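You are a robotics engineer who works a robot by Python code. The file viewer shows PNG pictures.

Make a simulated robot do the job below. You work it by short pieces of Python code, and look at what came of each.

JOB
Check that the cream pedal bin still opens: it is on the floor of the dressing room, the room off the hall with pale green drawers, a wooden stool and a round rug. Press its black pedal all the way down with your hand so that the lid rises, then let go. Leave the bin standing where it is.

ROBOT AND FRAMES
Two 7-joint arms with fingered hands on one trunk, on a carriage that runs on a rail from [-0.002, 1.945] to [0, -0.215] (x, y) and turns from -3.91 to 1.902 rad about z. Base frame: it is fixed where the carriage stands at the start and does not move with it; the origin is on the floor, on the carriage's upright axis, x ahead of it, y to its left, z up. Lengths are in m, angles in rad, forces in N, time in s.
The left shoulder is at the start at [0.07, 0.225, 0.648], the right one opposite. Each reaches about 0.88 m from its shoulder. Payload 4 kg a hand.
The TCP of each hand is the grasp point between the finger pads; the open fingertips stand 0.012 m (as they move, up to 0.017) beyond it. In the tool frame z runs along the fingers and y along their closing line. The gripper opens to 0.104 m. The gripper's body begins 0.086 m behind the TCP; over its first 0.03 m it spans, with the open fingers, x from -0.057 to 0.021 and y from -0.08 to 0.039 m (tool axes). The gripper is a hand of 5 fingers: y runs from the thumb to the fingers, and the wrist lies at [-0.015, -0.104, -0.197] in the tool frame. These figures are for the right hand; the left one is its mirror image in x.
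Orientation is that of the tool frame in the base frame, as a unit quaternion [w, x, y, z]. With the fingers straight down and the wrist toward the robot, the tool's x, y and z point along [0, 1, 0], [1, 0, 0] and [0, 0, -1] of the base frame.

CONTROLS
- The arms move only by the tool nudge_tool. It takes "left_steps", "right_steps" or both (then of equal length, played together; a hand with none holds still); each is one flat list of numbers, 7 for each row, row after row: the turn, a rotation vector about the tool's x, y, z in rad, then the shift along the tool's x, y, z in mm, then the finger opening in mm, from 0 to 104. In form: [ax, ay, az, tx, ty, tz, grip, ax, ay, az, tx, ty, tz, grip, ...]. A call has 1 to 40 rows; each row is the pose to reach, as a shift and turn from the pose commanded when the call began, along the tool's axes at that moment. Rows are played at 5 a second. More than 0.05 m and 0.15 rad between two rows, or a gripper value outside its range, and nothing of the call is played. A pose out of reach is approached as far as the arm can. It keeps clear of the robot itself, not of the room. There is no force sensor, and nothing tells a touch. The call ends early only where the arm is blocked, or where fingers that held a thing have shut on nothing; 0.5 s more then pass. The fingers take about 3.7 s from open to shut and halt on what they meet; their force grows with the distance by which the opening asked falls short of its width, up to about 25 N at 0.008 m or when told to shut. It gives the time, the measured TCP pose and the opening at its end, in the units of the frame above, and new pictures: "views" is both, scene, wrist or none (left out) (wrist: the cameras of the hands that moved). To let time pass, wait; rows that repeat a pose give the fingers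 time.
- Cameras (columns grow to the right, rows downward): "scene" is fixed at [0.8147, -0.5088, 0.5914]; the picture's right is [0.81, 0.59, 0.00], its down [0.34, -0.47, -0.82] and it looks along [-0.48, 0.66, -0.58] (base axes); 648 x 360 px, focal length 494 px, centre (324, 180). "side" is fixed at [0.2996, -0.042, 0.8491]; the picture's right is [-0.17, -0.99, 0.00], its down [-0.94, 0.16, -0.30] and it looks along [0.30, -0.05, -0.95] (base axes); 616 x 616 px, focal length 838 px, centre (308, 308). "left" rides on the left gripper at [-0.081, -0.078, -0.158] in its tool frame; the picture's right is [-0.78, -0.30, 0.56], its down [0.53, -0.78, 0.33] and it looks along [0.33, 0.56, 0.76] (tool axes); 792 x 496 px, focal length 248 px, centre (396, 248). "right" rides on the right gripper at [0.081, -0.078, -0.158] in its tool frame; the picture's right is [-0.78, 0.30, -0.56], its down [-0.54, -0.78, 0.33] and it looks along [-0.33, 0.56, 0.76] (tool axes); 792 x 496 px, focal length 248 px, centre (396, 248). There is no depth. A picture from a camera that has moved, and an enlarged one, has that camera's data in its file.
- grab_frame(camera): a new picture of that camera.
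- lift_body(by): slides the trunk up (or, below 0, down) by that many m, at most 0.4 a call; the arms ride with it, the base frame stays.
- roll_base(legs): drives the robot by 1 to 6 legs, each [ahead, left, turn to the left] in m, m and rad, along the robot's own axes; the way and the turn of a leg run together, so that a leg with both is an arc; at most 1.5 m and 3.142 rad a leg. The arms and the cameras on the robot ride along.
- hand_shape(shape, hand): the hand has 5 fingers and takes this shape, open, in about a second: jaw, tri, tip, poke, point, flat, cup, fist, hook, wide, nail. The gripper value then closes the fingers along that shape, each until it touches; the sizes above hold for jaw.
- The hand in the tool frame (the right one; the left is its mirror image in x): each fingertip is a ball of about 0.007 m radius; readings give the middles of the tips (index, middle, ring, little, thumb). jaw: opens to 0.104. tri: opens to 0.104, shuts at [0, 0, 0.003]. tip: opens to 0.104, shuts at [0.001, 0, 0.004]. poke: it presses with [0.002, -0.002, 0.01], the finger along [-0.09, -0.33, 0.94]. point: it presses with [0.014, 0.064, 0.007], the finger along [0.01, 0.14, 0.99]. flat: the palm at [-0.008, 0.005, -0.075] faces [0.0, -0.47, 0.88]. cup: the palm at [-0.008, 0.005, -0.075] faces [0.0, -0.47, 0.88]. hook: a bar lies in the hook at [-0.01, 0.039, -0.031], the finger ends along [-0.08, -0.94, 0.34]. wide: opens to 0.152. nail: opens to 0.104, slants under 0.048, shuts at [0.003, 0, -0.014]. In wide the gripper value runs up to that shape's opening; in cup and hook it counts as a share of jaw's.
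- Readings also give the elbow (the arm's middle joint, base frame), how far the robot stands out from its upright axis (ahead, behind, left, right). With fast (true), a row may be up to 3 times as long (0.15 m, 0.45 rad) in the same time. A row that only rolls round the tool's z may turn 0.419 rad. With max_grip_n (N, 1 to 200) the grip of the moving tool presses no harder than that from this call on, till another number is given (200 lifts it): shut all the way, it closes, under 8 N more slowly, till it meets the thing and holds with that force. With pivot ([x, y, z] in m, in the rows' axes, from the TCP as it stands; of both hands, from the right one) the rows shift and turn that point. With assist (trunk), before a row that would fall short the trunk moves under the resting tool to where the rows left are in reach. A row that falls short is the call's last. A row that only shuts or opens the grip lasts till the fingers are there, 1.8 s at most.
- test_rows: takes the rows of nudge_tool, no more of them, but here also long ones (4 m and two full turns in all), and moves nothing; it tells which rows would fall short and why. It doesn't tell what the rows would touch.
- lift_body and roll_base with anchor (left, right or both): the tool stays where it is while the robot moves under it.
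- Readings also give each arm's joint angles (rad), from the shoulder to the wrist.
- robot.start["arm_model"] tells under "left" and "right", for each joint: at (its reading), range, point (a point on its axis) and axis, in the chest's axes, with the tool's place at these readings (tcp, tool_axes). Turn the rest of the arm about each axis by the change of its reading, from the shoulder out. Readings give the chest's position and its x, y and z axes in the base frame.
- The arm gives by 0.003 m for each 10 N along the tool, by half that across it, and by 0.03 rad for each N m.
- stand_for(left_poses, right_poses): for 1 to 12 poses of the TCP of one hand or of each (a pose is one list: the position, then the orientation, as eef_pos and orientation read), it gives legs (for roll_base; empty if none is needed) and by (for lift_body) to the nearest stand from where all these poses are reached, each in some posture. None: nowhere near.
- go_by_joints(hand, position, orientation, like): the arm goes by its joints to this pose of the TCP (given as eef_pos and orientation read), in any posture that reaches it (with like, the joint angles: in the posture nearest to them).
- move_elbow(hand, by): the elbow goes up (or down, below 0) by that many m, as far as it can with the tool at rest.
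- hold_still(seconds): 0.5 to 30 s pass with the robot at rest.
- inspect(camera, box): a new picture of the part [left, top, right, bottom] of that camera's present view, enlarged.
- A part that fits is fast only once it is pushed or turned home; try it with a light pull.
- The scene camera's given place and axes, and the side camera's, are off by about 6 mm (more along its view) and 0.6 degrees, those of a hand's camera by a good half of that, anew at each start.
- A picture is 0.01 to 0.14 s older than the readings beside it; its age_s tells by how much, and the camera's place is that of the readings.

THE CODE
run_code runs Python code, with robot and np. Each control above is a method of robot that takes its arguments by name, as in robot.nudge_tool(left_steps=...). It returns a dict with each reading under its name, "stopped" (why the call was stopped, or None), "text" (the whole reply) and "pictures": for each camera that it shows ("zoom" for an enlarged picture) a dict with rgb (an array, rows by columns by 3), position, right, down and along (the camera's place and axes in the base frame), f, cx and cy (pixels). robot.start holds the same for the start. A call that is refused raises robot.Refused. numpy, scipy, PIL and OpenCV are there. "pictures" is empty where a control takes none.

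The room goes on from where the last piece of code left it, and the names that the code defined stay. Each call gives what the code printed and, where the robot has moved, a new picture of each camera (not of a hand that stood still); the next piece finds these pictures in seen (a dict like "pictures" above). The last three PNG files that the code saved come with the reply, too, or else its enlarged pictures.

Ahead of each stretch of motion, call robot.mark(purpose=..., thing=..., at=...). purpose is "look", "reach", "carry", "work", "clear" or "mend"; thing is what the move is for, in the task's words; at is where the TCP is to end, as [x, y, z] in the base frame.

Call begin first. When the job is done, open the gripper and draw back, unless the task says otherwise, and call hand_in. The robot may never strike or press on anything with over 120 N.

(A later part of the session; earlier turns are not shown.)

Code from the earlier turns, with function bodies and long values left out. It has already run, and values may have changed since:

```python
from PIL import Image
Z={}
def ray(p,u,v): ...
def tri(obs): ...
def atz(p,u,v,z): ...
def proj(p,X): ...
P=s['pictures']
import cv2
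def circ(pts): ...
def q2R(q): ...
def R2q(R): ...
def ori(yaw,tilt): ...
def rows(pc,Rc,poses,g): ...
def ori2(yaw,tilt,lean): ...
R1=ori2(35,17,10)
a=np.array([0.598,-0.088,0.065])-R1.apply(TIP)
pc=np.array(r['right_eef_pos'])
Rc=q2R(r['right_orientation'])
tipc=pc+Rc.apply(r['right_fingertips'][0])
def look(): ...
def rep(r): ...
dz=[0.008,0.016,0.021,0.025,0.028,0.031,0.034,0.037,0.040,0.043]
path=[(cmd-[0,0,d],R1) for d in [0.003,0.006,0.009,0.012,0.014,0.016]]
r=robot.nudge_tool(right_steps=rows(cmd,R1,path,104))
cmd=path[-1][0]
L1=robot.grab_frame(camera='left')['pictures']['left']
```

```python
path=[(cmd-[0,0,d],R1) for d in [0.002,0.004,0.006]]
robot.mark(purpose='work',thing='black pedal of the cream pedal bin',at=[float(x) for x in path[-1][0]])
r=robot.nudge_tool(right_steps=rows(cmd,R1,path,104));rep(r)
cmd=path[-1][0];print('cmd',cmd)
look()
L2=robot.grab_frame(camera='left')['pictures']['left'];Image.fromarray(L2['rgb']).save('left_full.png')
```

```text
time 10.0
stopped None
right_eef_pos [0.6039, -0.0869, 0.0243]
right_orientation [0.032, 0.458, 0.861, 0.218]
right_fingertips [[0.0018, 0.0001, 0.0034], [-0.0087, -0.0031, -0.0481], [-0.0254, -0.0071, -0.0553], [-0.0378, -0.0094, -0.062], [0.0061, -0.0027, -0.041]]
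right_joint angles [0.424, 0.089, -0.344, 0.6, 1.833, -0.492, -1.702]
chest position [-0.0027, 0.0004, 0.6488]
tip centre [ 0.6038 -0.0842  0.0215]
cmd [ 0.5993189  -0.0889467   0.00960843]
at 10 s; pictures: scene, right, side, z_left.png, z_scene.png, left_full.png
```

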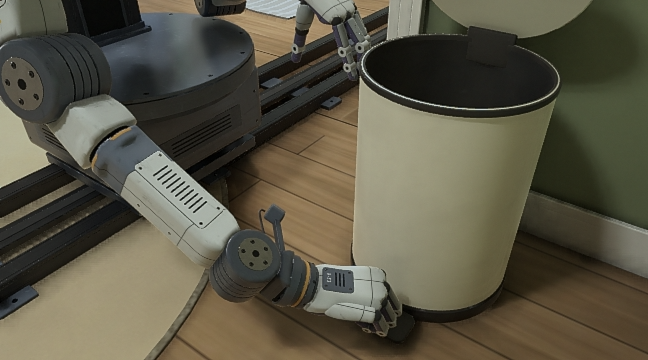

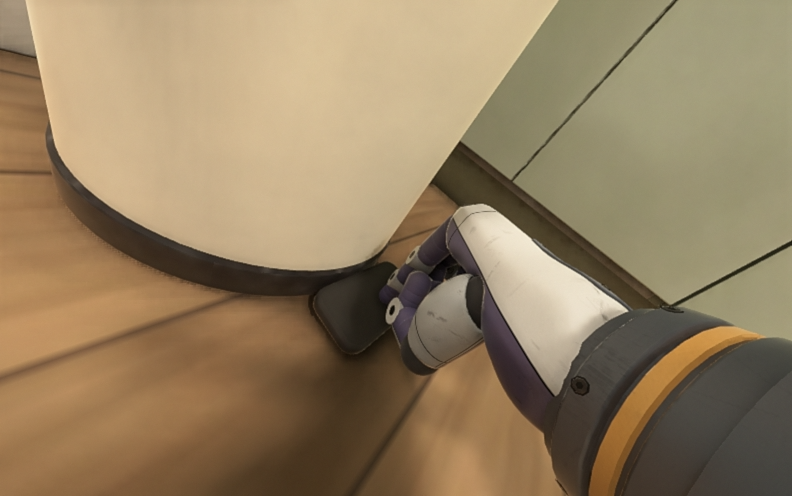

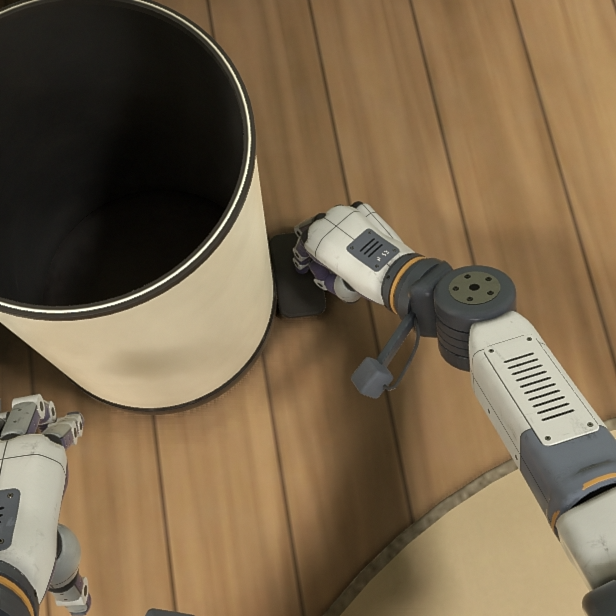

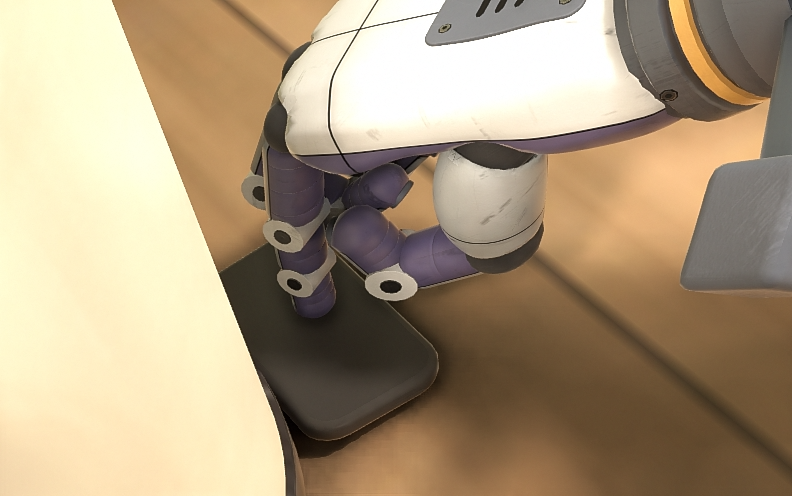

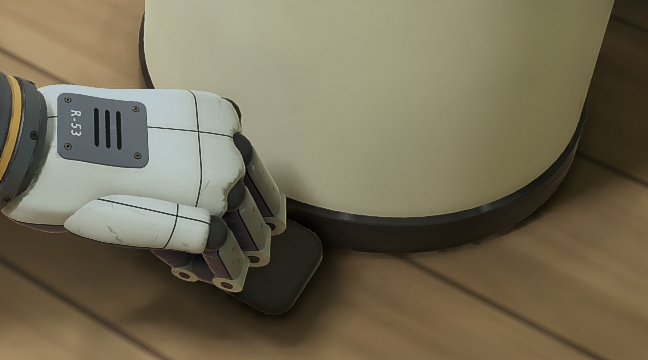

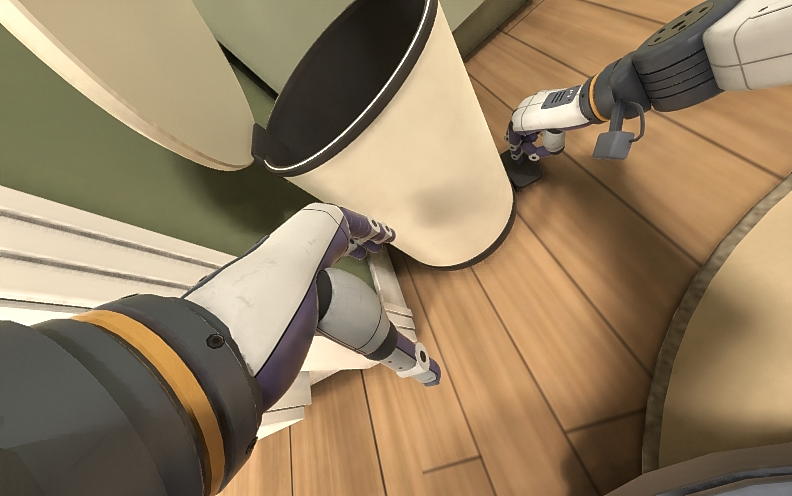

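```python
path=[(cmd+[0,0,d],R1) for d in [0.005,0.010,0.015,0.020,0.025,0.029,0.033,0.037,0.042,0.050]]
st=path[-1][0];end=np.array([0.55,-0.20,0.20]);ctrl=st+[0,-0.01,0.07]
for t in [0.1,0.22,0.36,0.52,0.68,0.82,0.93,1.0]:
    path.append(((1-t)**2*st+2*t*(1-t)*ctrl+t*t*end,R1))
robot.mark(purpose='clear',thing='black pedal of the cream pedal bin',at=[float(x) for x in end])
r=robot.nudge_tool(right_steps=rows(cmd,R1,path,104));rep(r)
ims=[]
for cam in ['scene','side']:
    p=robot.grab_frame(camera=cam)['pictures'][cam]
    Image.fromarray(((p['rgb'].astype(int)+P[cam]['rgb'])//2).astype(np.uint8)).save(f'blend_{cam}.png')
```

```text
time 14.0
stopped None
right_eef_pos [0.5485, -0.2011, 0.2009]
right_orientation [0.029, 0.459, 0.864, 0.207]
right_fingertips [[0.0032, 0.0007, 0.0027], [-0.0087, -0.0031, -0.0481], [-0.0254, -0.0071, -0.0553], [-0.0378, -0.0094, -0.062], [0.0061, -0.0027, -0.041]]
right_joint angles [0.202, 0.749, -0.553, 1.616, 1.304, -0.45, -0.483]
chest position [-0.0003, 0.0005, 0.6481]
tip centre [ 0.5478 -0.1973  0.1992]
at 14 s; pictures: scene, right, side, blend_scene.png, blend_side.png
```

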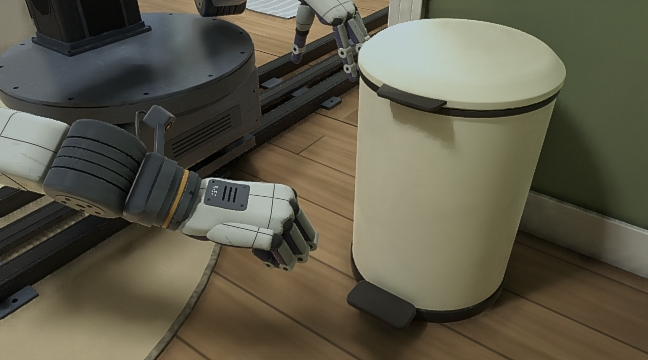

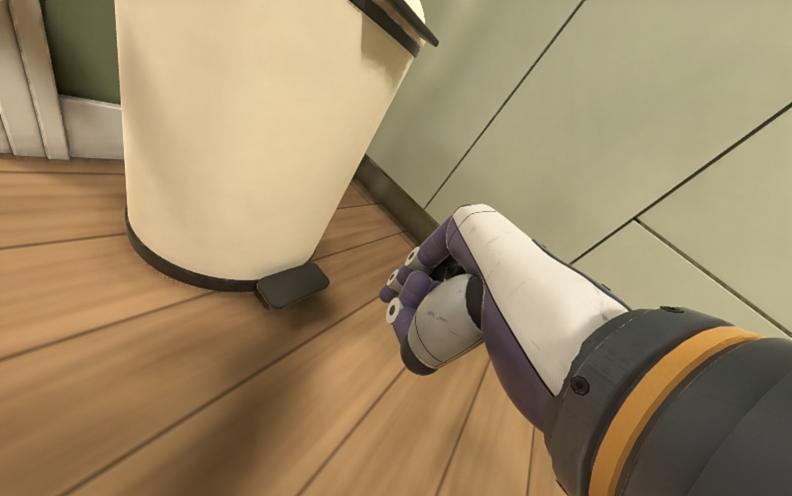

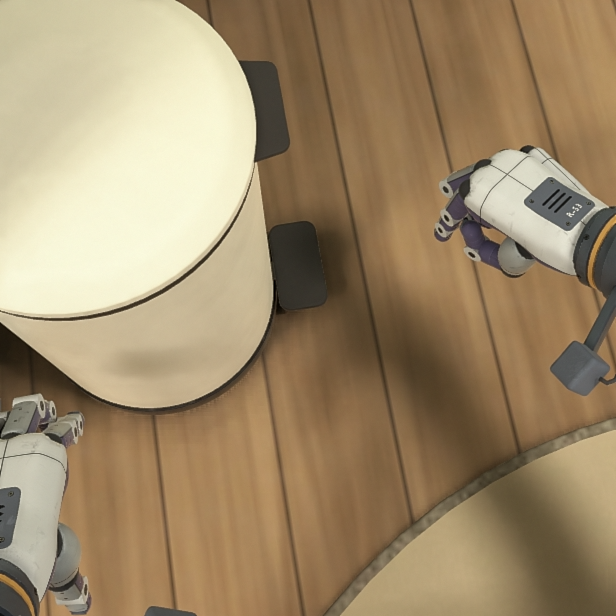

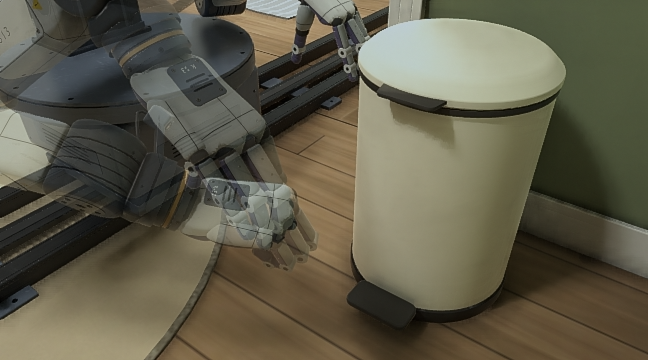

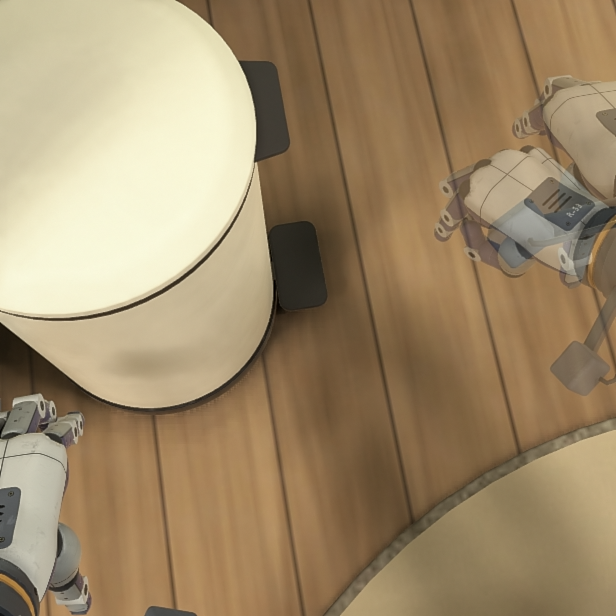

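```python
robot.mark(purpose='clear',thing='cream pedal bin',at=[float(x) for x in end])
r=robot.hand_shape(shape='jaw',hand='right');print(r['stopped'],r['right_finger_gap'],r['right_eef_pos'])
```

```text
None 0.0957 [0.5489, -0.2008, 0.2006]
at 15 s; pictures: scene, right, side
```

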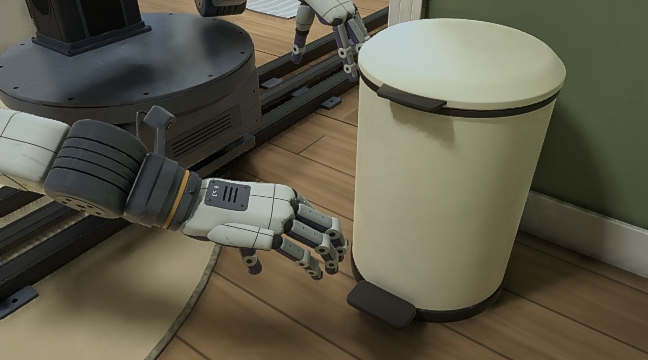

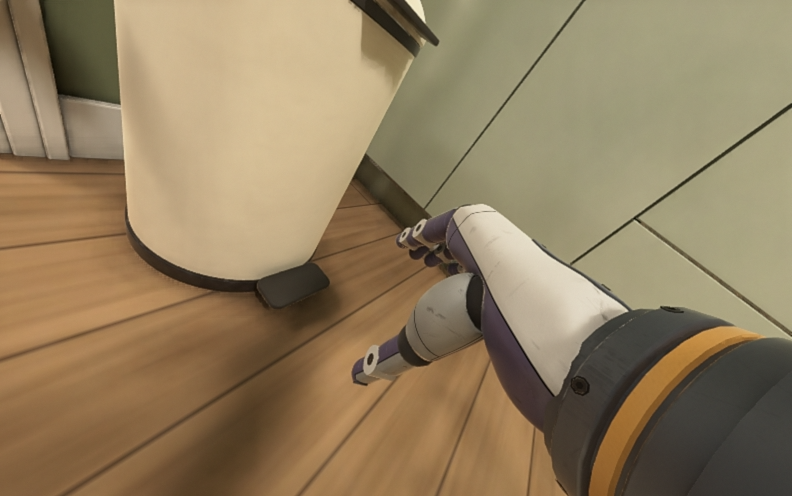

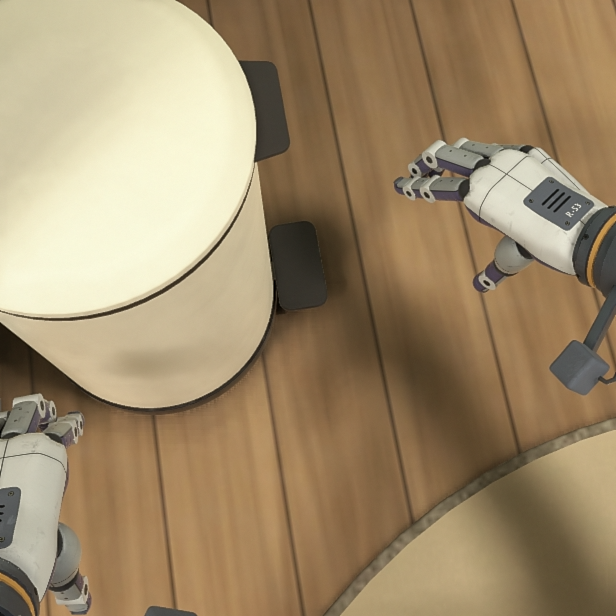

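Request:
hand_in()

```text
Handed in.
```

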